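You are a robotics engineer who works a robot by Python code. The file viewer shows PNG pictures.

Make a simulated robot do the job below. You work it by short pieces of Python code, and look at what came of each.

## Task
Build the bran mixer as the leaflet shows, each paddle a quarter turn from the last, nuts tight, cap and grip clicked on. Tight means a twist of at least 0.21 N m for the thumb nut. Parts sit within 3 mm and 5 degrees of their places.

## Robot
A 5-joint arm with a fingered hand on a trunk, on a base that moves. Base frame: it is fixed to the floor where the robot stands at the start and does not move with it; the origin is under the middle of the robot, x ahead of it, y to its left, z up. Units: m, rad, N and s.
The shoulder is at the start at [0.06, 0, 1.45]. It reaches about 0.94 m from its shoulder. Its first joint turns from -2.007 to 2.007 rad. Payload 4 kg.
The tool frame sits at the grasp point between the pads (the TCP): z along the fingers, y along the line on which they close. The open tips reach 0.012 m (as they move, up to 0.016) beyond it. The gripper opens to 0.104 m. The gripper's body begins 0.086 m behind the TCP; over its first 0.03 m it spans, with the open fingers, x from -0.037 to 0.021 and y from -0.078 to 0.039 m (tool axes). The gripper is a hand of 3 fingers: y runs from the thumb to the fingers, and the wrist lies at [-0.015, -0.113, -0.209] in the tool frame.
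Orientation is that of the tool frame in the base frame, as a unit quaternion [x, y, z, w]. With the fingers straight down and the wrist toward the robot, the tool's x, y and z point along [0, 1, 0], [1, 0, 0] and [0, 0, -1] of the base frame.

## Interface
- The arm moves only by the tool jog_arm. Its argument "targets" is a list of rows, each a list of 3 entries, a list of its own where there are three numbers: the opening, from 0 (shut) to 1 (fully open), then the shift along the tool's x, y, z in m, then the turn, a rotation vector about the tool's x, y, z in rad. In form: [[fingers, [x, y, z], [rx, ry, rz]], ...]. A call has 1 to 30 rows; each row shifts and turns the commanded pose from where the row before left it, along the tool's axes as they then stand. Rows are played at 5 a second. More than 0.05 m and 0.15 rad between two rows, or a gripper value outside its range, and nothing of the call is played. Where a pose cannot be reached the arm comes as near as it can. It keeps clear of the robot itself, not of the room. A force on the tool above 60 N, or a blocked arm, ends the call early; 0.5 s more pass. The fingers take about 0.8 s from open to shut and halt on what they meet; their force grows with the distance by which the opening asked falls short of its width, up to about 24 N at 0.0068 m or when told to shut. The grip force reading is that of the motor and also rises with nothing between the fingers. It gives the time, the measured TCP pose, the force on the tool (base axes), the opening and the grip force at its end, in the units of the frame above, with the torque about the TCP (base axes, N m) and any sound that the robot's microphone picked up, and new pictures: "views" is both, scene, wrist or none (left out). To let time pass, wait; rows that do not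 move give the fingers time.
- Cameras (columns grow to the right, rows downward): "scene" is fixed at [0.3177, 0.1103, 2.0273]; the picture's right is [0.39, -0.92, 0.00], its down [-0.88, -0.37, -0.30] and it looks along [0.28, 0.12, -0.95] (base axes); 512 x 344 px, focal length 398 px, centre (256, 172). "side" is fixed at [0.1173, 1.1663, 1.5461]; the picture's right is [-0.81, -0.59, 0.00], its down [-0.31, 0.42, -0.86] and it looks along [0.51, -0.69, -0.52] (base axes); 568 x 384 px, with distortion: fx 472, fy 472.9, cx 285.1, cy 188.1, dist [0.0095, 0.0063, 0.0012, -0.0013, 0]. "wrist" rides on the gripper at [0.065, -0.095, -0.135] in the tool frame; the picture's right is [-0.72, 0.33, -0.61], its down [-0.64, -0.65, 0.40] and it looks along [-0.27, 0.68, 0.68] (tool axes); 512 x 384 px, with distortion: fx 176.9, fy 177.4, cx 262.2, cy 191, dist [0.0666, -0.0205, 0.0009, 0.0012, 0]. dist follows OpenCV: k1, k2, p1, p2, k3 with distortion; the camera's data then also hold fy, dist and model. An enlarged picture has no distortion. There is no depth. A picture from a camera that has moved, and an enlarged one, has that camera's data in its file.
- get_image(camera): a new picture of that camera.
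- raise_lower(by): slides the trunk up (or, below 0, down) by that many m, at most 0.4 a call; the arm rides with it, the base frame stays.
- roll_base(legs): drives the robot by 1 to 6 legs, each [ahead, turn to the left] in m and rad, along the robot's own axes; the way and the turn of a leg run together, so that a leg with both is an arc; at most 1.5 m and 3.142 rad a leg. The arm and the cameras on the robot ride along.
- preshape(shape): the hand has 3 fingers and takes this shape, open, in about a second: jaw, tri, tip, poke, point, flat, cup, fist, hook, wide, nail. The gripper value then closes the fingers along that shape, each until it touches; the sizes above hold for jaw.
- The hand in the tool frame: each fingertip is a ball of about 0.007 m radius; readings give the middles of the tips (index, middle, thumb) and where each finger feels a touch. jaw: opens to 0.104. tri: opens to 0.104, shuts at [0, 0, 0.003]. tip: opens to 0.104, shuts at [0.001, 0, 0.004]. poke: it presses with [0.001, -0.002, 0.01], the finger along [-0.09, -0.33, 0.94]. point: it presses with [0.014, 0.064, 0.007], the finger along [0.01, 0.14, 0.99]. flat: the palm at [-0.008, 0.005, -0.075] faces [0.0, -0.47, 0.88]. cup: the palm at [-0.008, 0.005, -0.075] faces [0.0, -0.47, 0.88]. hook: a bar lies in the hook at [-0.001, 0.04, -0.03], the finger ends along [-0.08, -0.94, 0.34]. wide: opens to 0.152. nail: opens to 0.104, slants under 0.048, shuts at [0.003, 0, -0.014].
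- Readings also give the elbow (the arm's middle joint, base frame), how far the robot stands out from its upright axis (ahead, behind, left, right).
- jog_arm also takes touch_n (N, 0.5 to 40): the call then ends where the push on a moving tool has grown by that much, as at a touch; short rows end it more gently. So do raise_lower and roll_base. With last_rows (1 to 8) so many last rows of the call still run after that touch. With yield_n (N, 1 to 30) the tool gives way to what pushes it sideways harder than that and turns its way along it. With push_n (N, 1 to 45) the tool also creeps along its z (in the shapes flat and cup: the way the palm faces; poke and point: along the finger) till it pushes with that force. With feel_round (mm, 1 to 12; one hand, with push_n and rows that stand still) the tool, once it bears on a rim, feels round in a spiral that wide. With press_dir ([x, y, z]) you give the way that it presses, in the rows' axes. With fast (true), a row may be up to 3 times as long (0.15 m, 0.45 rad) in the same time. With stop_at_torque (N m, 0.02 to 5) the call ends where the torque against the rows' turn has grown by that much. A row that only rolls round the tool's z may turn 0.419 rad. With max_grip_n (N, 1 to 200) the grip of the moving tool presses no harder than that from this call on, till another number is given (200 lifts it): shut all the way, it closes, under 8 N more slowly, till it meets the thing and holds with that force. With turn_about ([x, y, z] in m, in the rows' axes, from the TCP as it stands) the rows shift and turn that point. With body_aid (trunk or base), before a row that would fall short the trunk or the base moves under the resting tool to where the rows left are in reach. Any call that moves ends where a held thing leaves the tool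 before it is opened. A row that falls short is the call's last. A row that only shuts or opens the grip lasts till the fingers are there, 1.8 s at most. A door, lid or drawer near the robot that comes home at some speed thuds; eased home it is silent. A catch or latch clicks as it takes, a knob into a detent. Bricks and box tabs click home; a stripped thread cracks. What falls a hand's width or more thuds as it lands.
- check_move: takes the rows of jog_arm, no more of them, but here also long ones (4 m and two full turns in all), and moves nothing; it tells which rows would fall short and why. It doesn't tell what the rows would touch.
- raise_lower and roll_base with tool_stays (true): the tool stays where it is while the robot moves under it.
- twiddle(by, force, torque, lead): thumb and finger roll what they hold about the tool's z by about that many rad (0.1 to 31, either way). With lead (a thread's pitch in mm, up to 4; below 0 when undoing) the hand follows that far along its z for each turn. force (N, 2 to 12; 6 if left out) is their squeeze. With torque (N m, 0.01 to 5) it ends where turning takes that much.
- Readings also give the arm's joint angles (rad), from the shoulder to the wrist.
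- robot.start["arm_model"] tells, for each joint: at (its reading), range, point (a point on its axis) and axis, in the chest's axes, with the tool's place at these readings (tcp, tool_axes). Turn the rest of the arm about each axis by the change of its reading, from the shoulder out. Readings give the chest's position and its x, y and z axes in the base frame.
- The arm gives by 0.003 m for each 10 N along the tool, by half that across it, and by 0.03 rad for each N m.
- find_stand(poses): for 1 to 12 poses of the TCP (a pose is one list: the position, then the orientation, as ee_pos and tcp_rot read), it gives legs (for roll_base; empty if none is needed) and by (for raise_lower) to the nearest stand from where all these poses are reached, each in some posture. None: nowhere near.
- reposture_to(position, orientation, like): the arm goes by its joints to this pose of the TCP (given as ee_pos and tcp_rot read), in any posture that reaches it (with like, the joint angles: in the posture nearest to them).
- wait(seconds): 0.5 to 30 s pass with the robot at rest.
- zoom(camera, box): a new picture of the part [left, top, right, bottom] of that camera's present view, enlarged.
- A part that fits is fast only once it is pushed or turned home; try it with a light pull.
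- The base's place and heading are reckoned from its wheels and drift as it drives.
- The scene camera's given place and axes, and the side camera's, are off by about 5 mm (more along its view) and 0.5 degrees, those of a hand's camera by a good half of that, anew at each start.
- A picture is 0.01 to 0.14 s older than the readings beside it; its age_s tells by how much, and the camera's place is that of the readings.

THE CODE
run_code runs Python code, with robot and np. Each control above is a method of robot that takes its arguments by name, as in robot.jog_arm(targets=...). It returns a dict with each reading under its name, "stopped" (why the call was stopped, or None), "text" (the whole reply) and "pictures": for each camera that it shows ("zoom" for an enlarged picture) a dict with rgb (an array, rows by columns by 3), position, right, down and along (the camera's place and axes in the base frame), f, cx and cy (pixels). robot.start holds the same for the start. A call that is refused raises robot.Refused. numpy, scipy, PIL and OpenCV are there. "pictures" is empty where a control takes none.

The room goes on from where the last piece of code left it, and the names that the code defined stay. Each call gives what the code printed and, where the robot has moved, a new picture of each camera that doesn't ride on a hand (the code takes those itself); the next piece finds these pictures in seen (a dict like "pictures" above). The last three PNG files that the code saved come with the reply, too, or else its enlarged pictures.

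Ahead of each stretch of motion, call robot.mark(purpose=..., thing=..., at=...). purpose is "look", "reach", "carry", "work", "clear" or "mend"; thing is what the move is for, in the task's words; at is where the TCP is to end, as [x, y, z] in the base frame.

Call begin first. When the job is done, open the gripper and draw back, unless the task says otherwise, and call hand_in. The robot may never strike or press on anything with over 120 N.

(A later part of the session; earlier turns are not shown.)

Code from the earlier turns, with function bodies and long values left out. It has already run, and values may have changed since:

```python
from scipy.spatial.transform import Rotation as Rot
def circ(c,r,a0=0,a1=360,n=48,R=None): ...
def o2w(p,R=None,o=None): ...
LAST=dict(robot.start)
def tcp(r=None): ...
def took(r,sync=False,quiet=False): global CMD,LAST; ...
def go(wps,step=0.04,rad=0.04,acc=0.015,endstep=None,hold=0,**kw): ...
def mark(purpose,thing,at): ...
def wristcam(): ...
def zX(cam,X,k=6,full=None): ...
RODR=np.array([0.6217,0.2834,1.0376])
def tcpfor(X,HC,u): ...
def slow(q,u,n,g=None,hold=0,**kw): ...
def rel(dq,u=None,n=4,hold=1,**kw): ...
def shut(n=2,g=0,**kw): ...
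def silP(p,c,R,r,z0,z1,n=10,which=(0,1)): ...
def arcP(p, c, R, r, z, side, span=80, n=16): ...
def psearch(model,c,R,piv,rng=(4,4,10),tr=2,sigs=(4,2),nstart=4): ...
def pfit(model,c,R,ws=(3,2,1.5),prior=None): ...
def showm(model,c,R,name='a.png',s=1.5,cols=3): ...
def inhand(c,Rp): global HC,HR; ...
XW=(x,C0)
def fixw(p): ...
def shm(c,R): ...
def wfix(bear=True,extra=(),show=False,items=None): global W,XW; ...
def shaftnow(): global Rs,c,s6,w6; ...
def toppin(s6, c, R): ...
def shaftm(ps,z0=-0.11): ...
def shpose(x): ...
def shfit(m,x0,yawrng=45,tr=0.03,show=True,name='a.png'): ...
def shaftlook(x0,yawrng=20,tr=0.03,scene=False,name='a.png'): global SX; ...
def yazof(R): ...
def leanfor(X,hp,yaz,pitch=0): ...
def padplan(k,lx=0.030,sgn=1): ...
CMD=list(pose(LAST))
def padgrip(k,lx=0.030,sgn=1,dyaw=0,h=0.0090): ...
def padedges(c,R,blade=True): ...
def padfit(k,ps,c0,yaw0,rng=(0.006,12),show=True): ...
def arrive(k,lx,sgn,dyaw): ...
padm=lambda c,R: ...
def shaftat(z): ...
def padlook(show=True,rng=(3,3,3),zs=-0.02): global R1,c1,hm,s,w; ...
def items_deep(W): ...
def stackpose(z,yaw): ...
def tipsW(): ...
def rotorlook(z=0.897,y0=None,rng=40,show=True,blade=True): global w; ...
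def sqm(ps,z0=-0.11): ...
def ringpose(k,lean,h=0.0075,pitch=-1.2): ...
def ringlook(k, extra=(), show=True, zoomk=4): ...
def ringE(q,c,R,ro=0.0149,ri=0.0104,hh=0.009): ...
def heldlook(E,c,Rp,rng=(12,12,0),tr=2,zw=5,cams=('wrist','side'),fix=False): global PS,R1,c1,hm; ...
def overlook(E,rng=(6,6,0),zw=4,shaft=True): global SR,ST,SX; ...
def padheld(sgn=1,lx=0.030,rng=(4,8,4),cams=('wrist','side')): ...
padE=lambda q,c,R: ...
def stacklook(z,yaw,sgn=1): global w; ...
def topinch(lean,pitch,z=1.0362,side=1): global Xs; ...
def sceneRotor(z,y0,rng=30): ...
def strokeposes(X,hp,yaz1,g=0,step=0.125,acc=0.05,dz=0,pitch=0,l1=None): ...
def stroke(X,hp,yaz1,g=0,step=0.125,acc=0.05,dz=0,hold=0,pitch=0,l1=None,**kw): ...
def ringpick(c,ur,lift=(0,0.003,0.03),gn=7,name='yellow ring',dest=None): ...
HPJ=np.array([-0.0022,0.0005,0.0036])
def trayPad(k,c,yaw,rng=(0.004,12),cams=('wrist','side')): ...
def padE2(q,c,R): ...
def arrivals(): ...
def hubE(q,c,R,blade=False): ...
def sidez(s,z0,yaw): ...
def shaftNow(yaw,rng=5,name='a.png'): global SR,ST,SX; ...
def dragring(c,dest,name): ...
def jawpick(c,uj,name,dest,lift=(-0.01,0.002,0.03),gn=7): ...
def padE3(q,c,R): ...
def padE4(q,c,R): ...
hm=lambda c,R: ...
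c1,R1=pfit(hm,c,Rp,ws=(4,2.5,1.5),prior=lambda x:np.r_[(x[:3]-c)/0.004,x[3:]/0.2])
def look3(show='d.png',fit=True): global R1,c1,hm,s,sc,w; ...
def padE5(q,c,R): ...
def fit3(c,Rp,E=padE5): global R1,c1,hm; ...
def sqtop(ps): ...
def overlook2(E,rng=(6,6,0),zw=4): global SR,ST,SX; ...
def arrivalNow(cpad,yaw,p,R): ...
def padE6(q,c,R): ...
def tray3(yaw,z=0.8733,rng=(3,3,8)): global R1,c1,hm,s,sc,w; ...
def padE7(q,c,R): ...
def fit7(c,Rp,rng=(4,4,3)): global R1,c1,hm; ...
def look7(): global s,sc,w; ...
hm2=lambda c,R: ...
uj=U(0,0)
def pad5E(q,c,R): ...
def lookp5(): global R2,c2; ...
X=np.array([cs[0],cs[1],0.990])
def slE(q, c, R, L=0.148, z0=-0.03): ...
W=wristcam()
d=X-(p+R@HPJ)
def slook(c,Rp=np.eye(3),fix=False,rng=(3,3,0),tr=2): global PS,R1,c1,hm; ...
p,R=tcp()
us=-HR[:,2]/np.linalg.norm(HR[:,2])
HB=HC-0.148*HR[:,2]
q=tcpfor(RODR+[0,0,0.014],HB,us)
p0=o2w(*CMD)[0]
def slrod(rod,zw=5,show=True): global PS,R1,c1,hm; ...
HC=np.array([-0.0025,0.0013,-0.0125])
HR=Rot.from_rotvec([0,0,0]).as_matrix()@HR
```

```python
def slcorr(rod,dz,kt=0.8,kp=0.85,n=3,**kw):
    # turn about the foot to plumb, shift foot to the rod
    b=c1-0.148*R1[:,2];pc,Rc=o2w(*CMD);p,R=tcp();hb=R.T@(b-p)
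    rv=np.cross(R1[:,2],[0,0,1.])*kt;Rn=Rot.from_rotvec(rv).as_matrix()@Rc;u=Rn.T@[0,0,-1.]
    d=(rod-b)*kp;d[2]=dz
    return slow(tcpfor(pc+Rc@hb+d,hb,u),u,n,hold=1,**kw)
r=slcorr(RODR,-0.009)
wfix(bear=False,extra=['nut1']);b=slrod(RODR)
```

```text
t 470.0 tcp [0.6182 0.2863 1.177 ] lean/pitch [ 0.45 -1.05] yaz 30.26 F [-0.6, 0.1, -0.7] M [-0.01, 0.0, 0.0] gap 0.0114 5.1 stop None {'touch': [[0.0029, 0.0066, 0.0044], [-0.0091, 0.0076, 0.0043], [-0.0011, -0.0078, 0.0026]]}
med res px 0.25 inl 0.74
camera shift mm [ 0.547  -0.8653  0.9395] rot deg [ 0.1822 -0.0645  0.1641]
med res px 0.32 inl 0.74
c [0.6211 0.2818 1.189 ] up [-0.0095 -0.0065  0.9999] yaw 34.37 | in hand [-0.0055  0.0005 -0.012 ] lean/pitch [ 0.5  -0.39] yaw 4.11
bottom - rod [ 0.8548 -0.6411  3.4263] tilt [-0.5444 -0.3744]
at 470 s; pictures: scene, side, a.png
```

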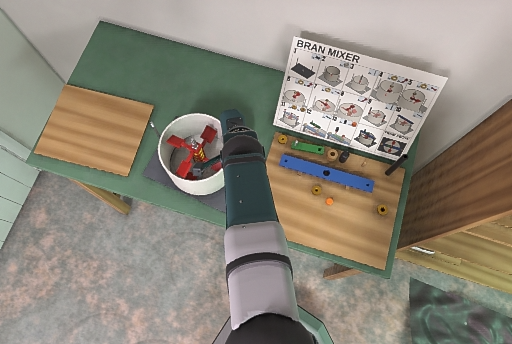

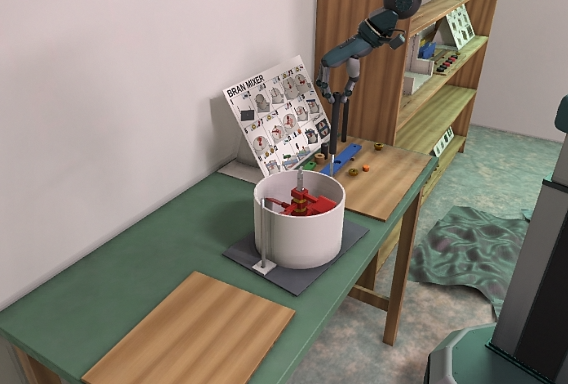

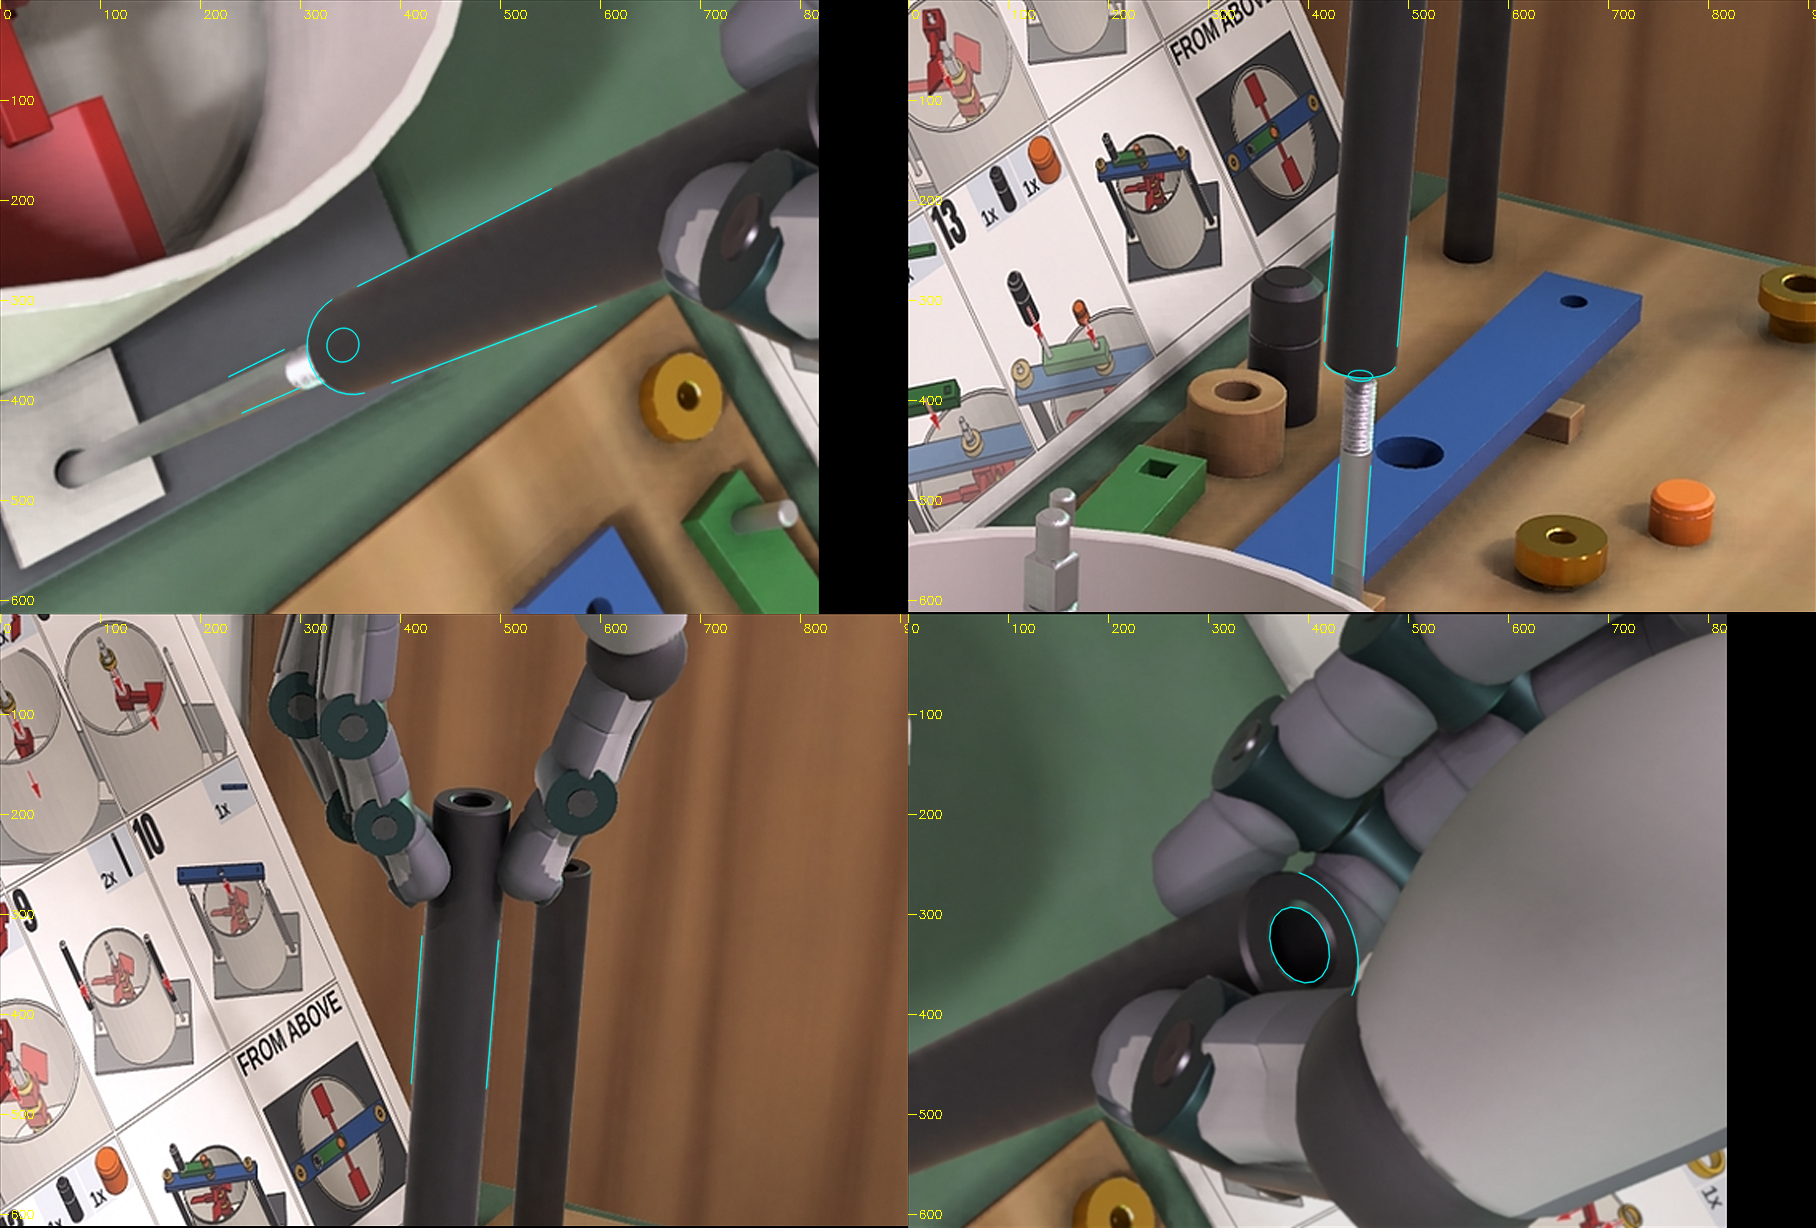

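```python
r=rel([-0.0003,0.0007,-0.016],n=4,touch_n=2.5)
wfix(bear=False,extra=['nut1']);b=slrod(RODR)
```

```text
t 471.2 tcp [0.6179 0.2857 1.1732] lean/pitch [ 0.3 -1.1] yaz 30.26 F [0.1, -0.7, -0.7] M [0.02, 0.01, -0.03] gap 0.0098 5.5 stop stopped in row 3: the force on the tool changed by as much as was asked; the commanded pose now lies on the row's line, as far along as the tool got {'touch': [[0.0028, 0.0069, 0.0038], [-0.0081, 0.0078, 0.0032], [-0.0003, -0.0078, 0.0036]]}
med res px 0.26 inl 0.73
camera shift mm [ 1.9124 -1.5179  0.5046] rot deg [0.2065 0.0473 0.1003]
med res px 0.36 inl 0.69
c [0.6206 0.2828 1.1869] up [-0.0248 -0.0141  0.9996] yaw 34.77 | in hand [-0.0039  0.0012 -0.0136] lean/pitch [0.28 0.54] yaw 4.51
bottom - rod [2.5953 1.5185 1.3246] tilt [-1.4229 -0.8069]
at 471 s; pictures: scene, side, a.png
```

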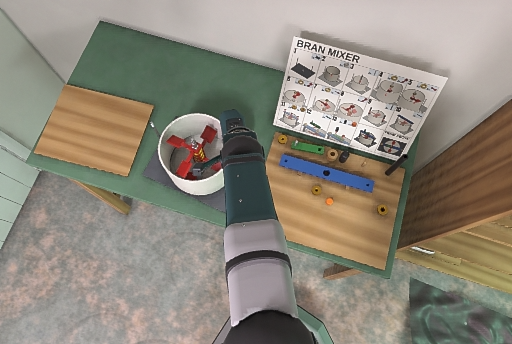

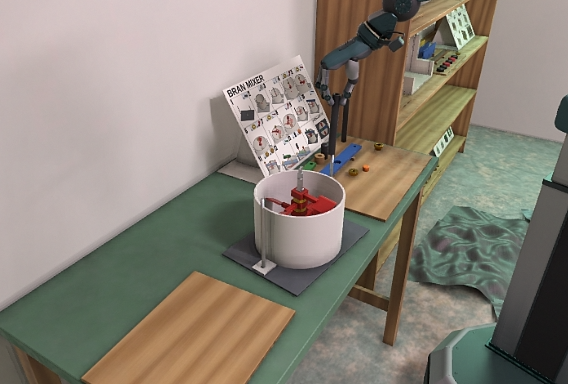

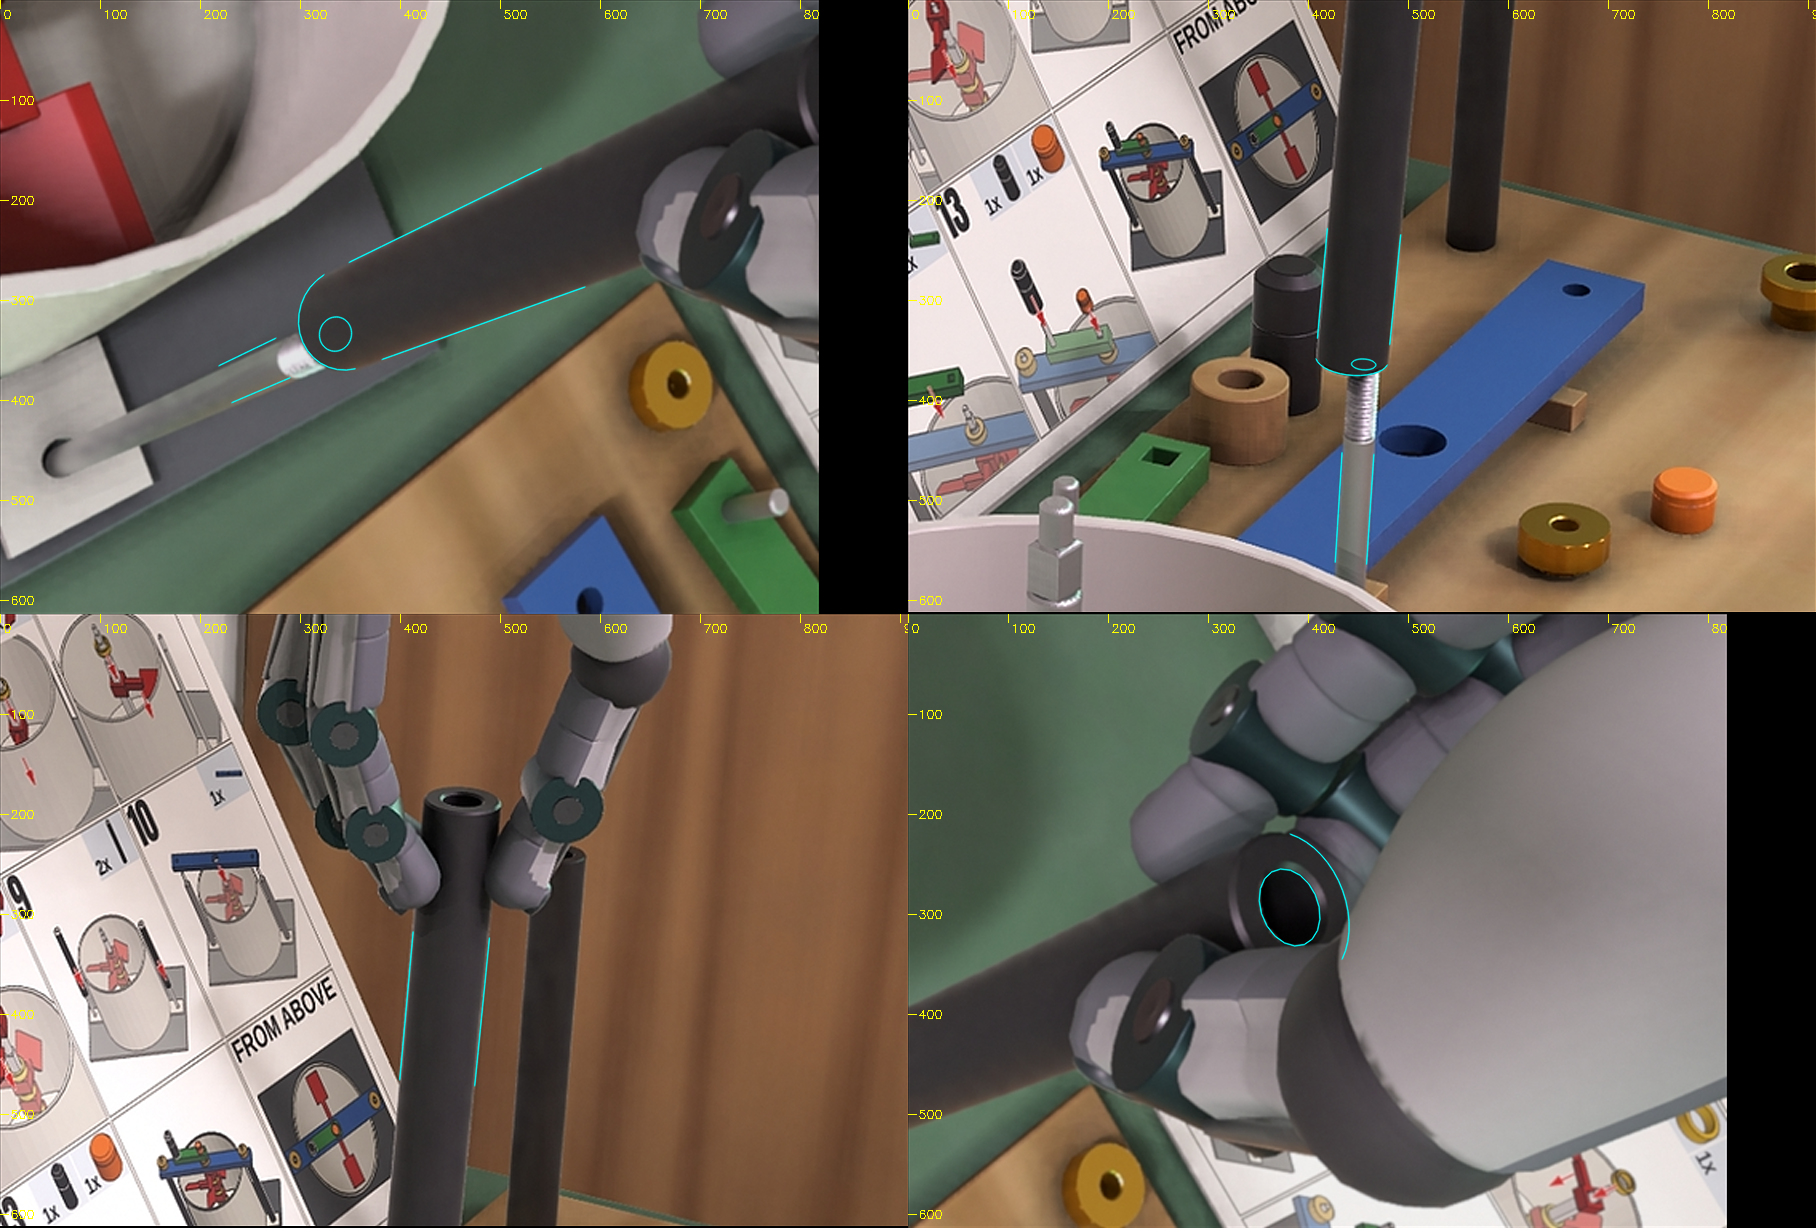

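```python
import time
for i in range(3):
    b=slrod(RODR,show=(i==2));time.sleep(0.13)
```

```text
med res px 0.39 inl 0.65
c [0.6206 0.2828 1.1869] up [-0.0249 -0.0142  0.9996] yaw 35.32 | in hand [-0.0039  0.0012 -0.0137] lean/pitch [0.28 0.55] yaw 5.07
bottom - rod [2.5959 1.5259 1.3707] tilt [-1.4281 -0.8135]
med res px 0.38 inl 0.81
c [0.6216 0.2828 1.186 ] up [-0.0198 -0.0131  0.9997] yaw 35.74 | in hand [-0.0045  0.002  -0.0128] lean/pitch [0.37 0.26] yaw 5.48
bottom - rod [2.8082 1.3035 0.4677] tilt [-1.1346 -0.7487]
med res px 0.34 inl 0.7
c [0.6207 0.2828 1.1868] up [-0.024  -0.0143  0.9996] yaw 36.15 | in hand [-0.004   0.0012 -0.0136] lean/pitch [0.31 0.51] yaw 5.89
bottom - rod [2.5401 1.5243 1.2894] tilt [-1.3777 -0.8171]
at 471 s; pictures: a.png
```

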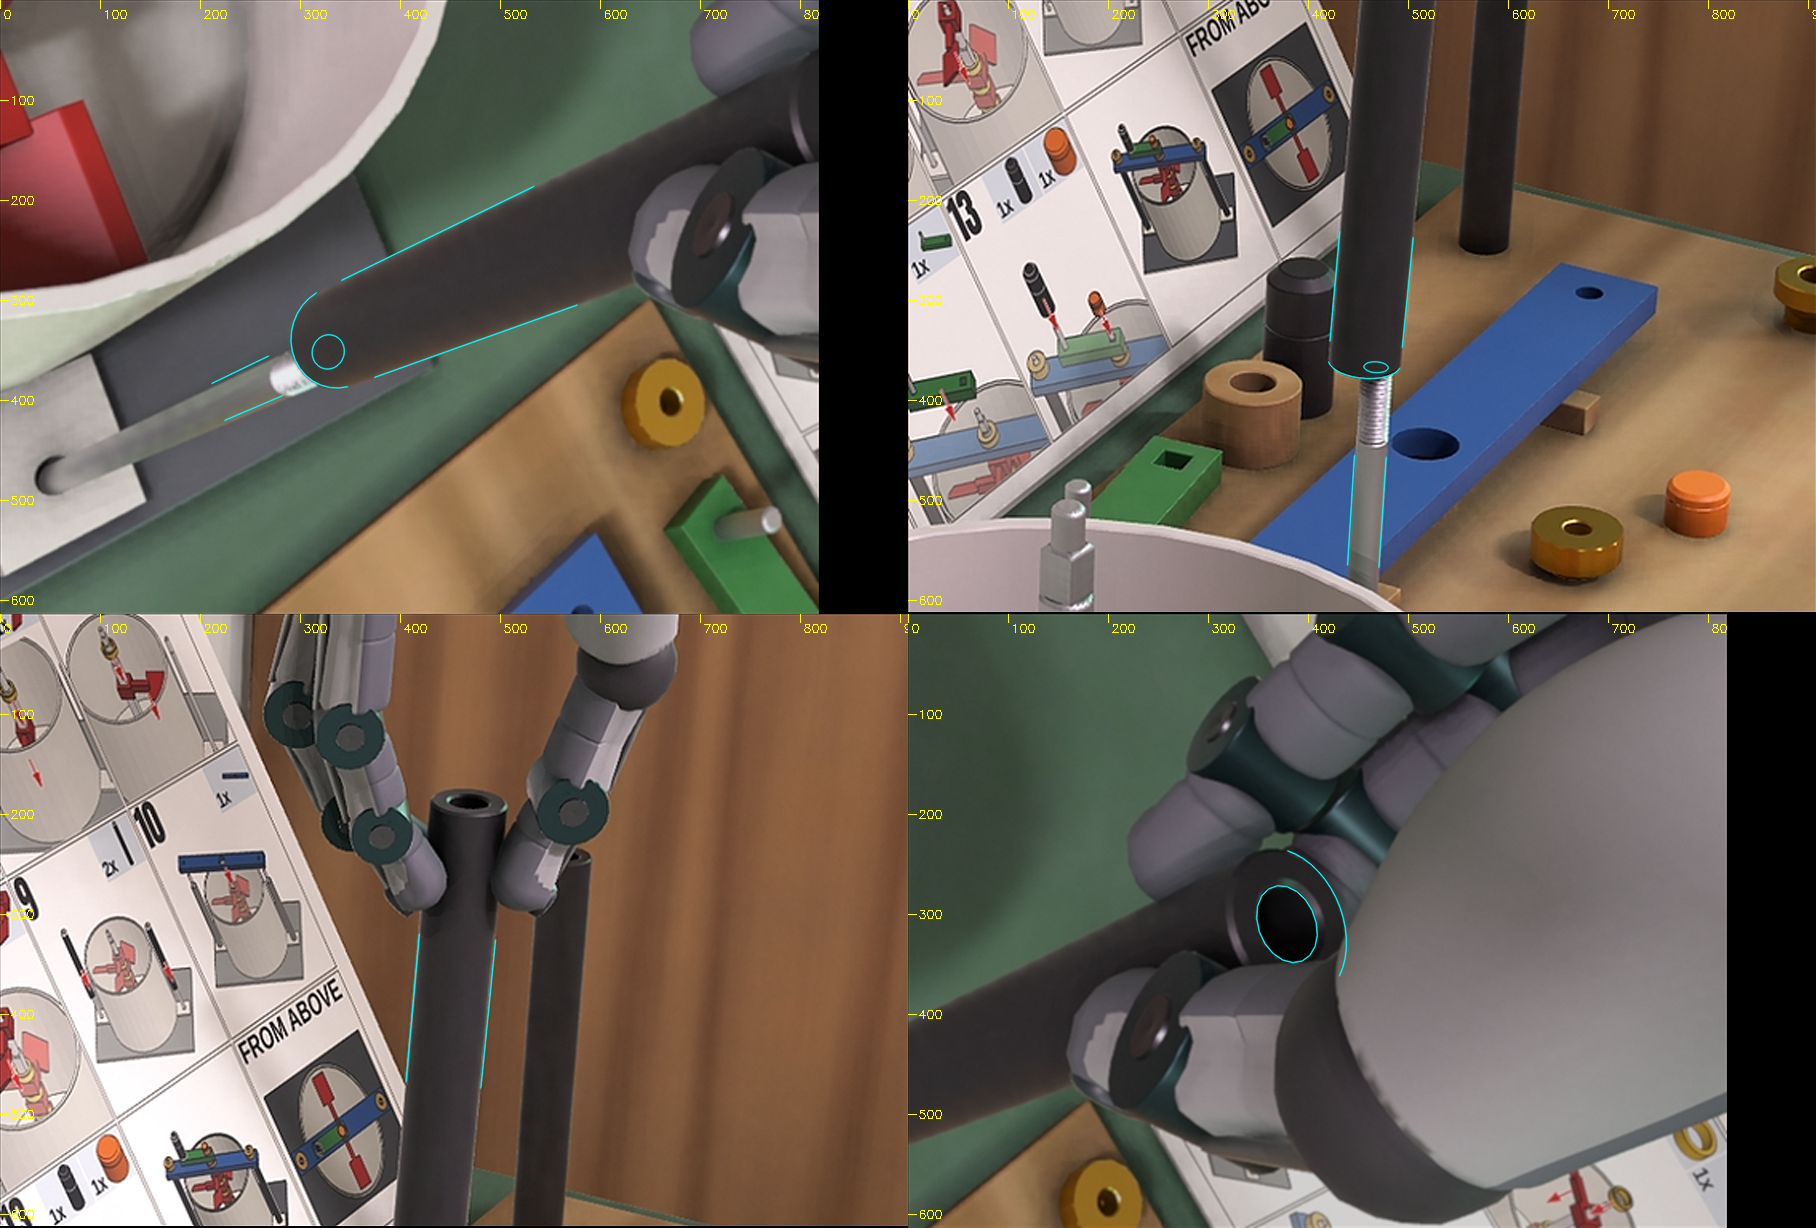

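```python
r=slcorr(RODR,0.0015,kt=0.6,kp=0.8,max_grip_n=5.5);print(LAST['fingertips'])
wfix(bear=False,extra=['nut1']);b=slrod(RODR)
```

```text
t 472.1 tcp [0.6195 0.2872 1.1746] lean/pitch [ 0.5  -0.29] yaz 30.16 F [0.2, -0.6, -0.8] M [0.0, 0.0, 0.01] gap 0.0106 4.2 stop None {'touch': [[0.0028, 0.0077, 0.0021], [-0.0087, 0.0082, 0.0042], [-0.0005, -0.0076, 0.0031]]}
[[0.006, 0.011, 0.003], [-0.0112, 0.0123, 0.0036], [0.0007, -0.014, 0.0032]]
med res px 0.23 inl 0.74
camera shift mm [ 0.9679 -0.4741  1.0124] rot deg [0.0999 0.0099 0.0786]
med res px 0.35 inl 0.73
c [0.6218 0.2823 1.1881] up [-0.0093 -0.0261  0.9996] yaw 36.86 | in hand [-0.0055 -0.0003 -0.0135] lean/pitch [1.52 0.93] yaw 6.71
bottom - rod [1.506  2.7728 2.6049] tilt [-0.533  -1.4973]
at 472 s; pictures: scene, side, a.png
```

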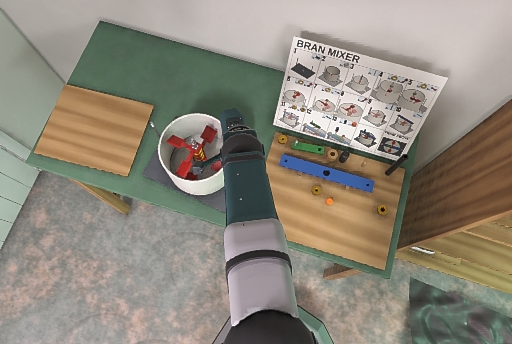

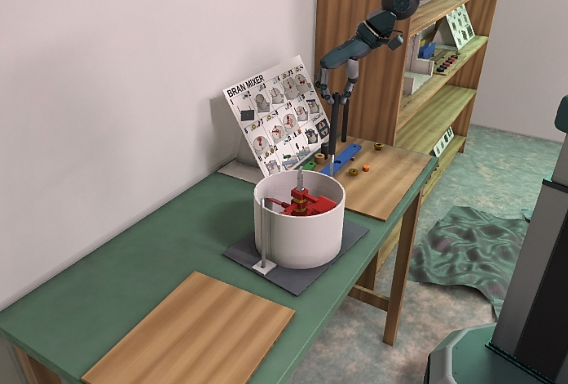

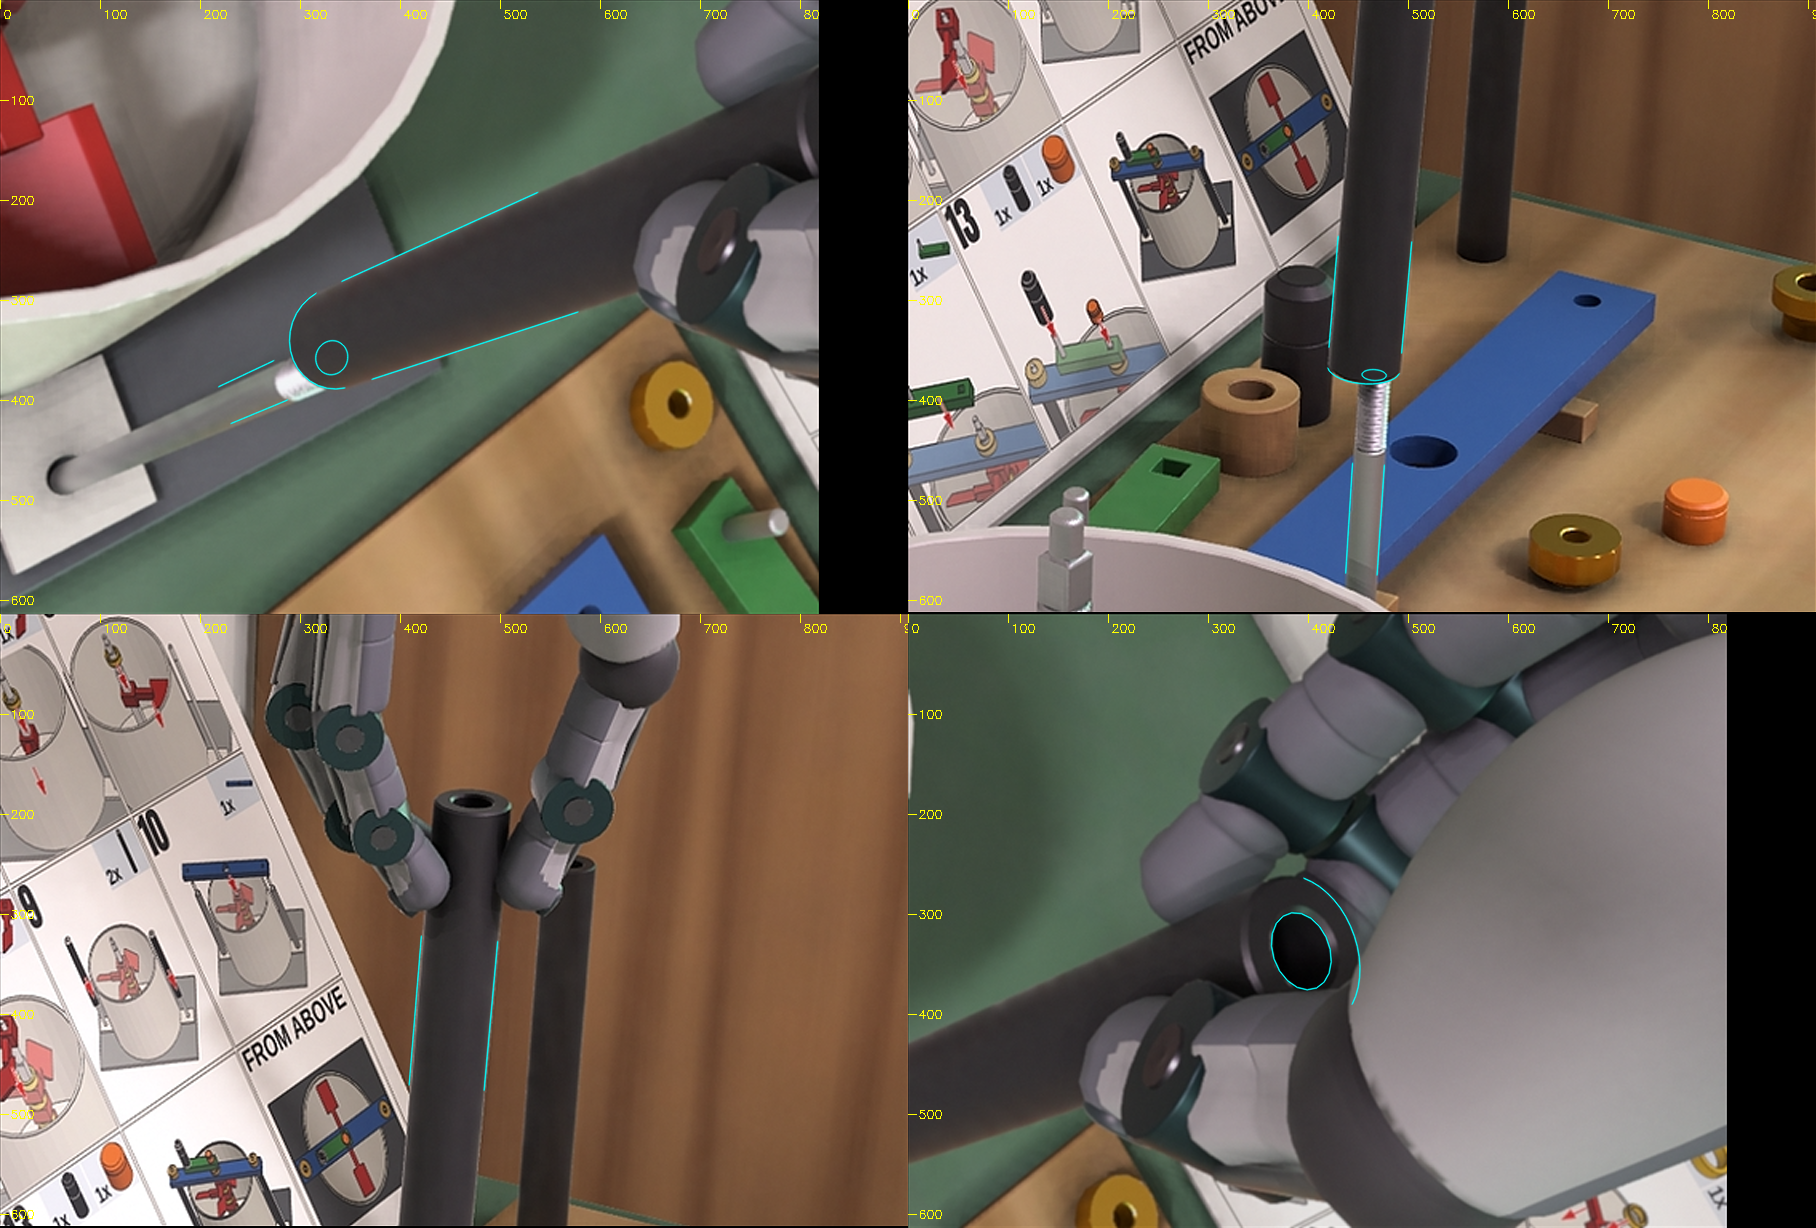

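```python
for i in range(2):
    r=took(robot.wait(seconds=1.0));print(LAST['fingertips'])
    b=slrod(RODR,show=False)
```

```text
t 473.1 tcp [0.6196 0.2873 1.175 ] lean/pitch [ 0.5  -0.29] yaz 30.16 F [-0.5, 0.6, -0.6] M [0.0, -0.01, 0.0] gap 0.0106 4.1 stop None {'touch': [[0.0033, 0.0068, 0.0028], [-0.0081, 0.0084, 0.0043], [-0.0014, -0.0088, 0.0028]]}
[[0.006, 0.011, 0.003], [-0.0112, 0.0123, 0.0036], [0.0007, -0.014, 0.0032]]
med res px 0.28 inl 0.77
c [0.6219 0.2825 1.1885] up [-0.0076 -0.0212  0.9997] yaw 37.29 | in hand [-0.0054 -0.0003 -0.0135] lean/pitch [1.33 0.7 ] yaw 7.13
bottom - rod [1.3602 2.2679 2.9664] tilt [-0.4368 -1.2142]
t 474.1 tcp [0.6196 0.2872 1.175 ] lean/pitch [ 0.5  -0.29] yaz 30.16 F [-0.3, 0.0, -1.2] M [-0.02, 0.02, -0.01] gap 0.0106 3.8 stop None {'touch': [[0.0032, 0.0072, 0.0025], [-0.0079, 0.0077, 0.004], [-0.0008, -0.0077, 0.0031]]}
[[0.006, 0.011, 0.003], [-0.0112, 0.0123, 0.0036], [0.0007, -0.014, 0.0032]]
med res px 0.31 inl 0.74
c [0.622  0.2824 1.1885] up [-0.0078 -0.022   0.9997] yaw 37.86 | in hand [-0.0055 -0.0003 -0.0135] lean/pitch [1.36 0.74] yaw 7.7
bottom - rod [1.4149 2.2596 2.9499] tilt [-0.4486 -1.261 ]
at 474 s; pictures: scene, side, 1478_zoom.png, 1479_zoom.png, 1480_zoom.png
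```

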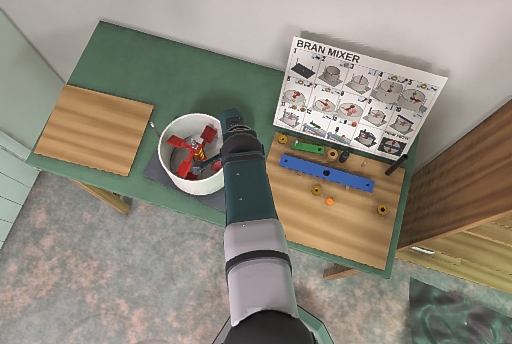

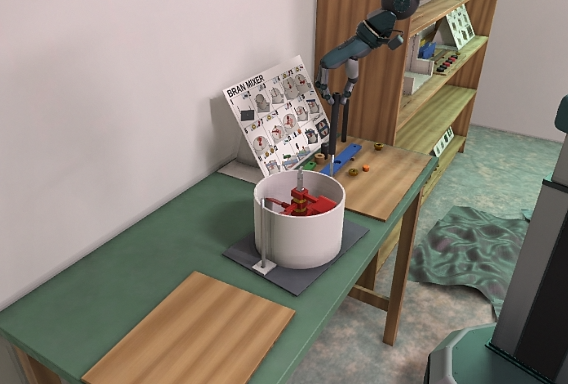

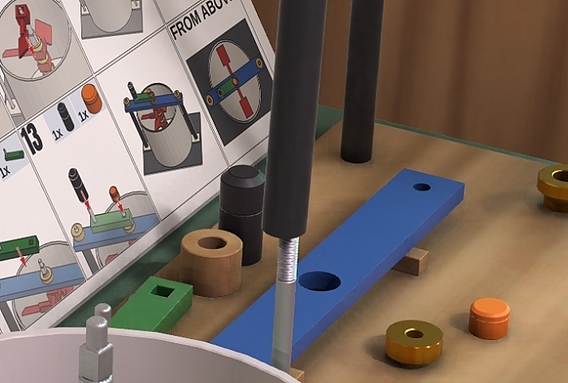

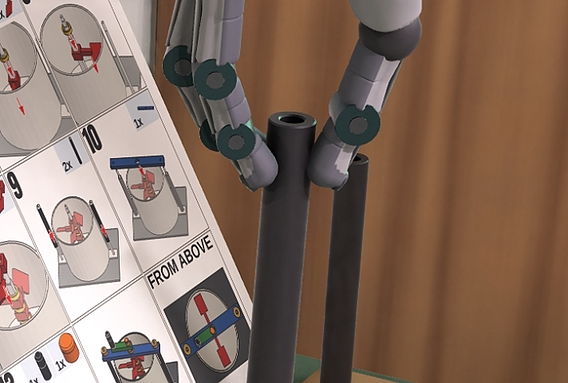

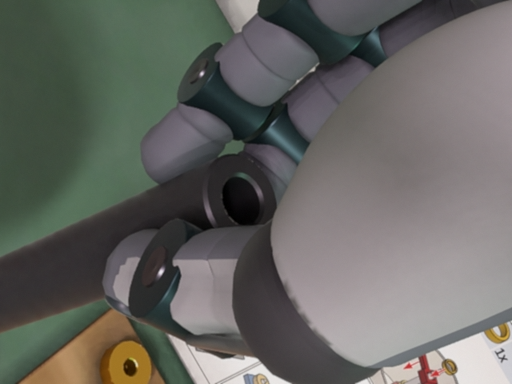

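```python
r=rel([-0.0012,-0.0019,-0.001],n=2,hold=1);print(LAST['fingertips'])
wfix(bear=False,extra=['nut1']);b=slrod(RODR)
```

```text
t 474.9 tcp [0.6167 0.2831 1.1736] lean/pitch [ 0.6  -0.34] yaz 30.1 F [-1.0, -0.1, -1.4] M [0.02, -0.05, -0.02] gap 0.0106 3.6 stop None {'touch': [[0.0026, 0.0079, 0.0026], [-0.0085, 0.0075, 0.0039], [-0.0015, -0.0079, 0.003]]}
[[0.006, 0.011, 0.003], [-0.0112, 0.0123, 0.0036], [0.0007, -0.014, 0.0032]]
med res px 0.25 inl 0.73
camera shift mm [ 0.7742 -1.9129 -0.8015] rot deg [0.1352 0.0412 0.1305]
med res px 0.54 inl 0.59
c [0.6179 0.2809 1.1847] up [-0.0345 -0.0104  0.9993] yaw 38.78 | in hand [-0.0027  0.     -0.0111] lean/pitch [0.12 1.67] yaw 8.68
bottom - rod [ 1.3371 -0.9949 -0.7918] tilt [-1.9791 -0.5968]
at 475 s; pictures: scene, side, a.png
```

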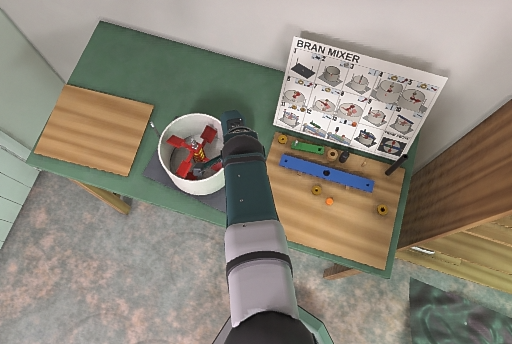

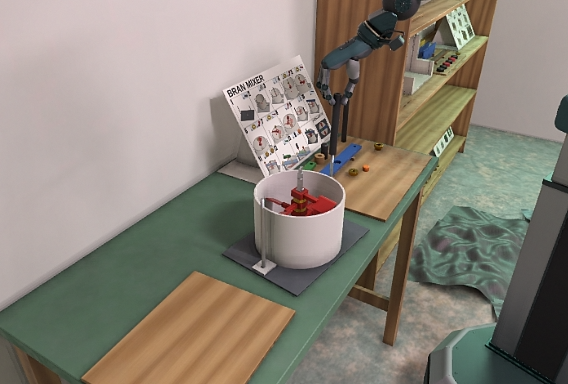

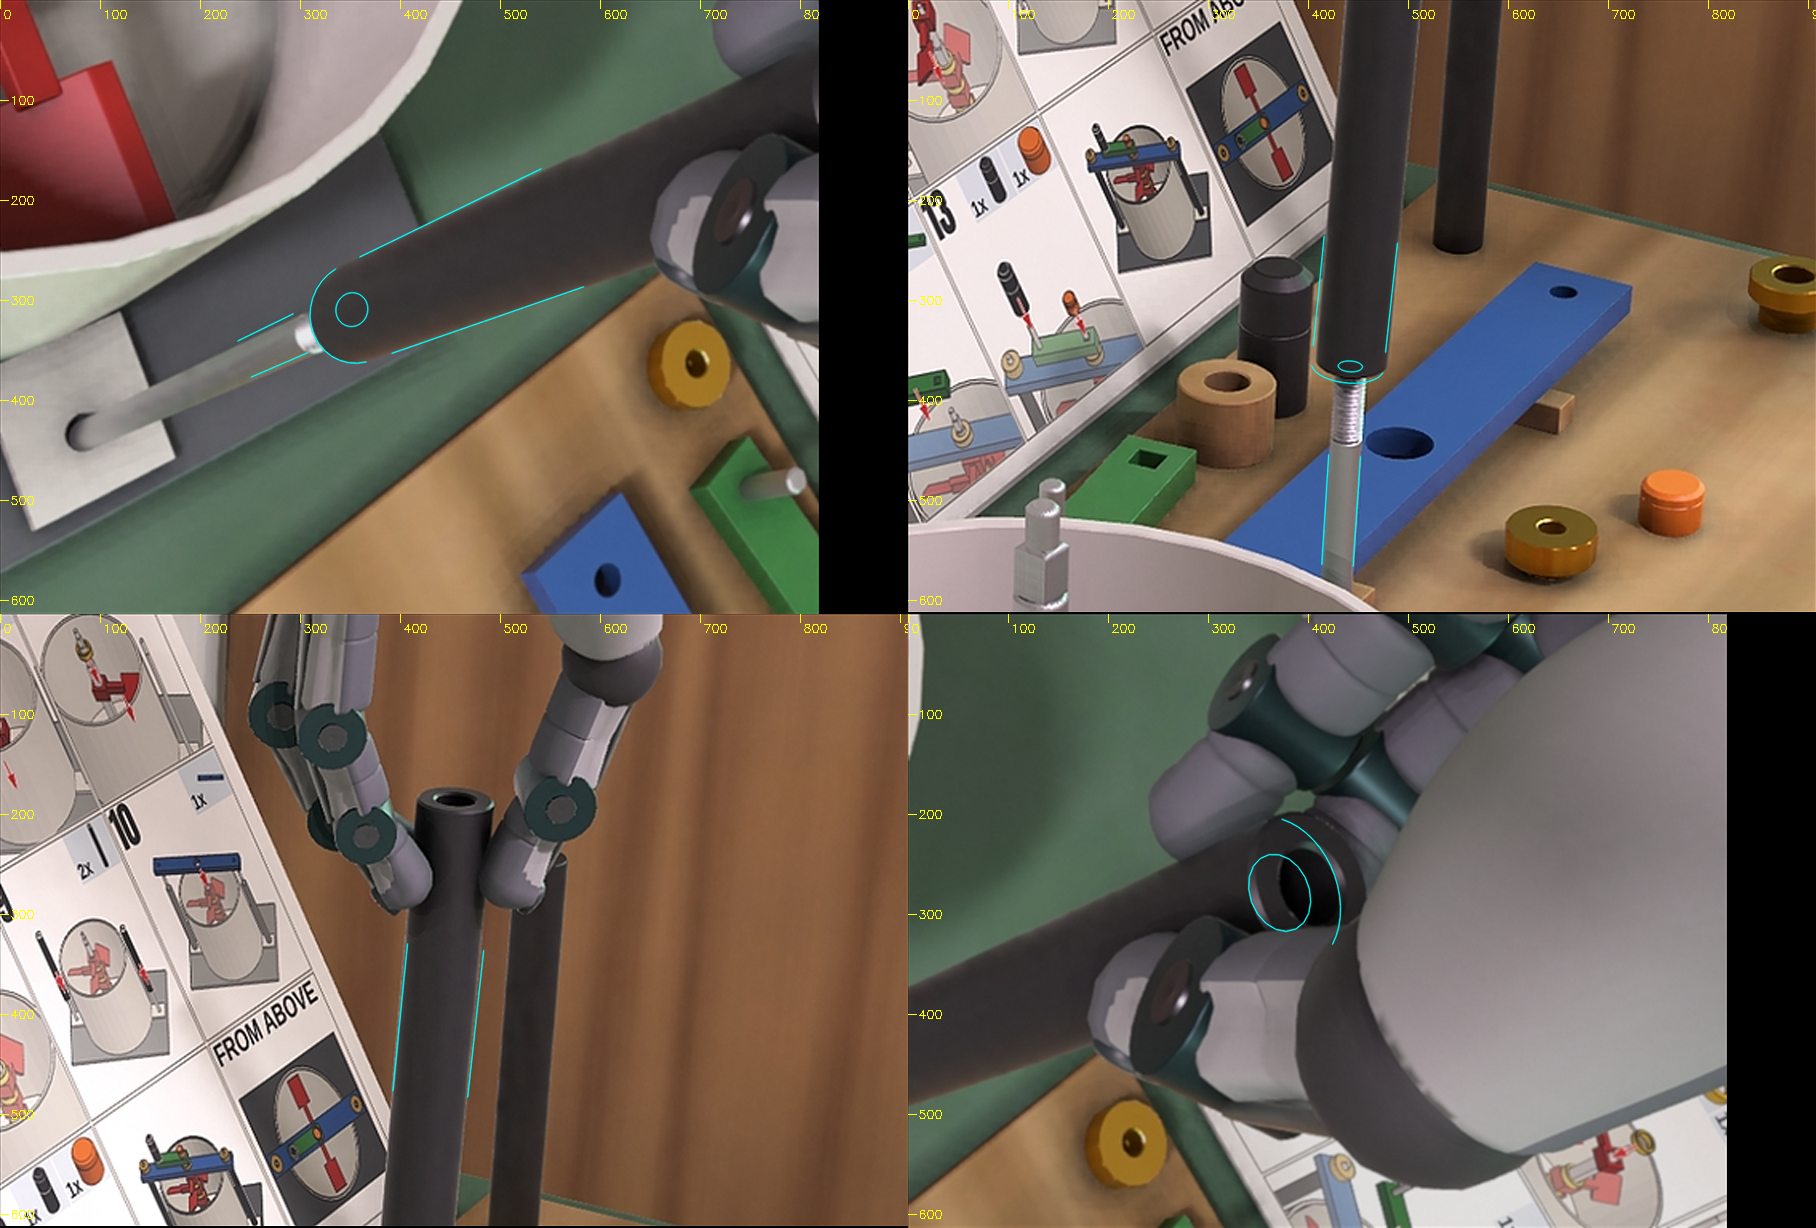

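```python
HC=np.array([-0.0054,-0.0003,-0.0135]);p,R=tcp();HR=R.T@Rot.from_rotvec(np.cross([0,0,1],[-0.0078,-0.022,1])).as_matrix()
wfix(bear=False,extra=['nut1']);b=slrod(RODR)
```

```text
med res px 0.25 inl 0.73
camera shift mm [ 0.8074 -1.9078 -0.7791] rot deg [0.1328 0.0458 0.1331]
med res px 0.38 inl 0.75
c [0.6205 0.2799 1.1869] up [-0.0108 -0.0181  0.9998] yaw 0.28 | in hand [-0.0048  0.0018 -0.0132] lean/pitch [1.18 0.71] yaw -29.82
bottom - rod [ 0.3881 -0.8038  1.2842] tilt [-0.6204 -1.0397]
at 475 s; pictures: a.png
```

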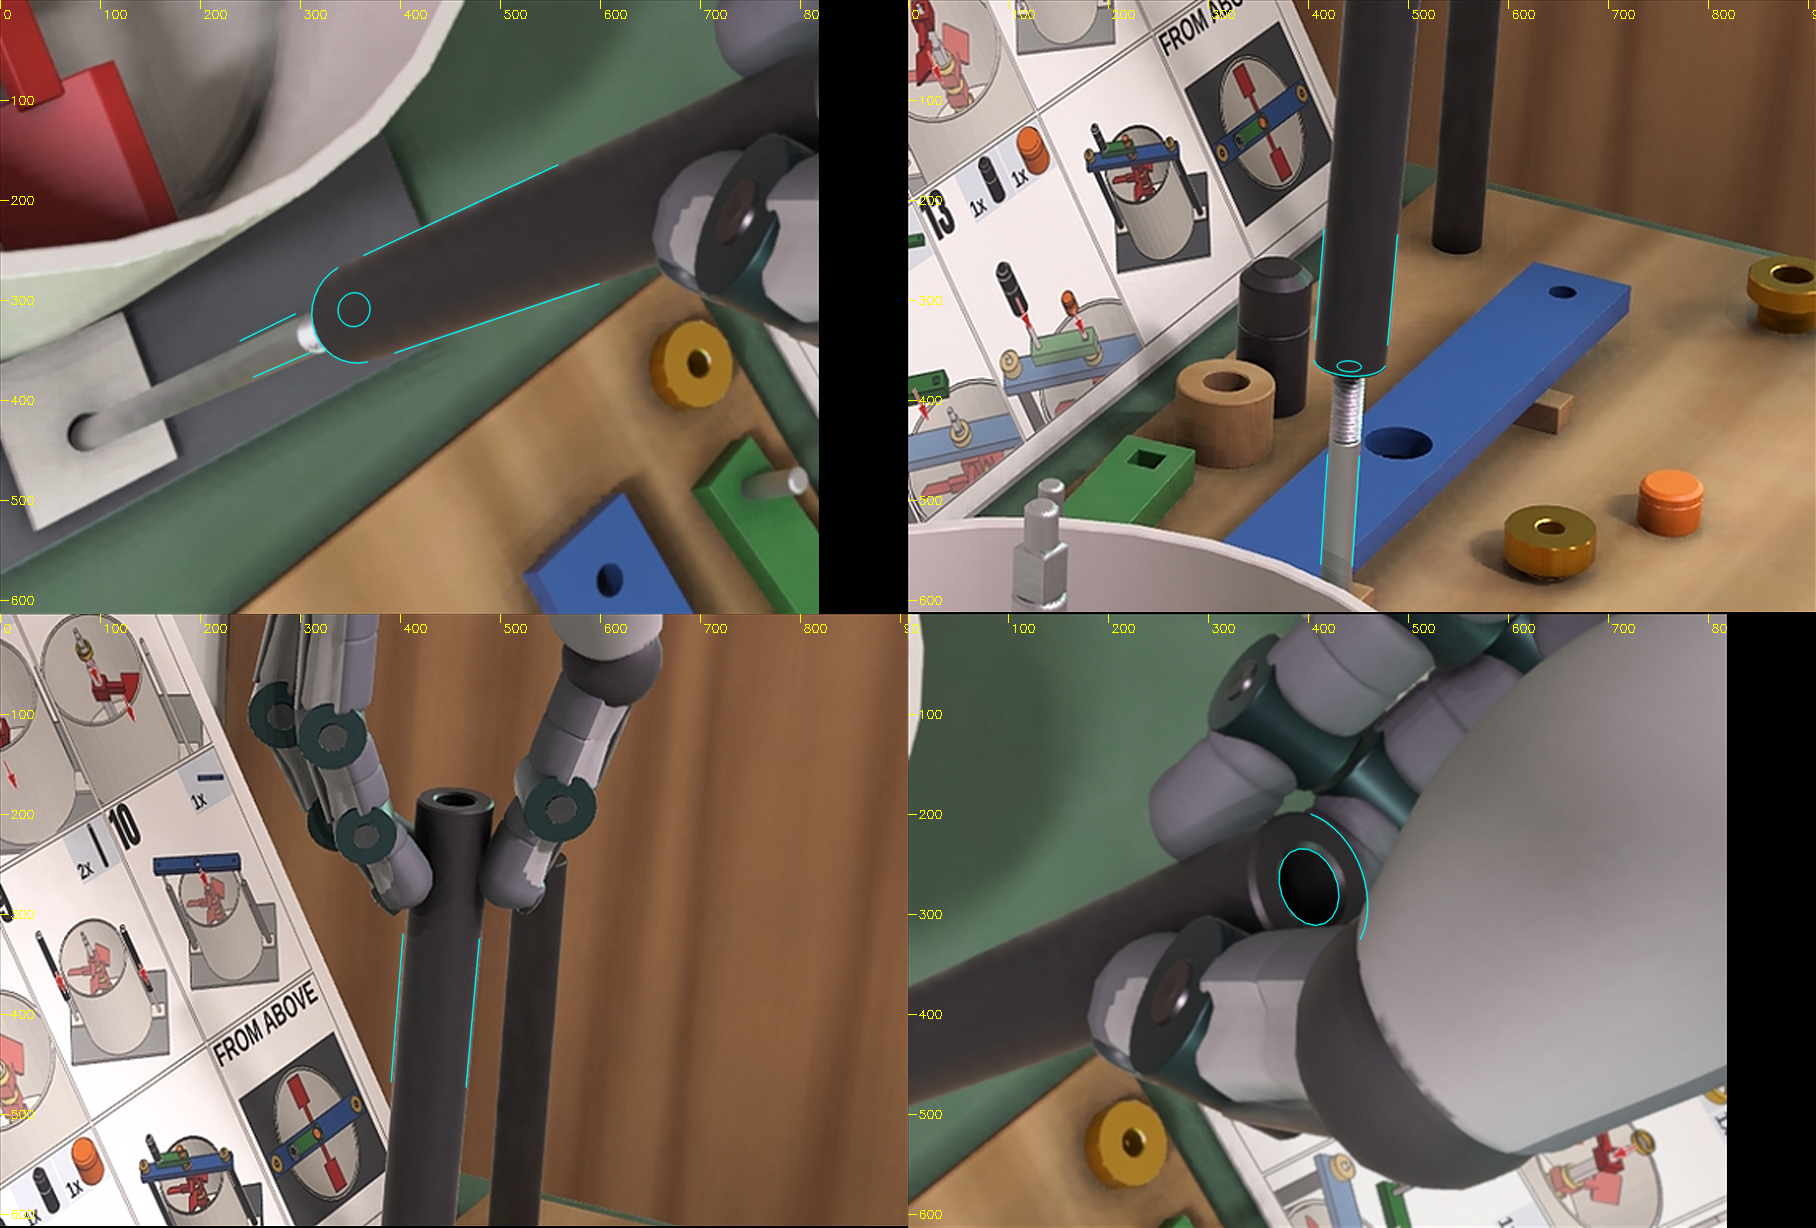

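```python
r=rel([0,0.0002,-0.014],n=4,touch_n=2.5)
wfix(bear=False,extra=['nut1']);b=slrod(RODR)
```

```text
t 476.0 tcp [0.6185 0.2853 1.1723] lean/pitch [ 0.6  -0.34] yaz 30.16 F [0.0, 1.4, -0.3] M [-0.01, 0.03, -0.04] gap 0.0114 4.6 stop stopped in row 3: the force on the tool changed by as much as was asked; the commanded pose now lies on the row's line, as far along as the tool got {'touch': [[0.0029, 0.0069, 0.0029], [-0.0077, 0.0081, 0.0046], [-0.0007, -0.0064, 0.0035]]}
med res px 0.24 inl 0.74
camera shift mm [ 1.6299 -0.7679  0.4589] rot deg [ 0.1759 -0.0207  0.1061]
med res px 0.33 inl 0.8
c [0.6221 0.2814 1.1882] up [ 0.0235 -0.0173  0.9996] yaw 2.94 | in hand [-0.0054  0.0013 -0.0158] lean/pitch [ 2.13 -1.01] yaw -27.22
bottom - rod [-3.1016  0.5435  2.637 ] tilt [ 1.347  -0.9935]
at 476 s; pictures: scene, side, a.png
```

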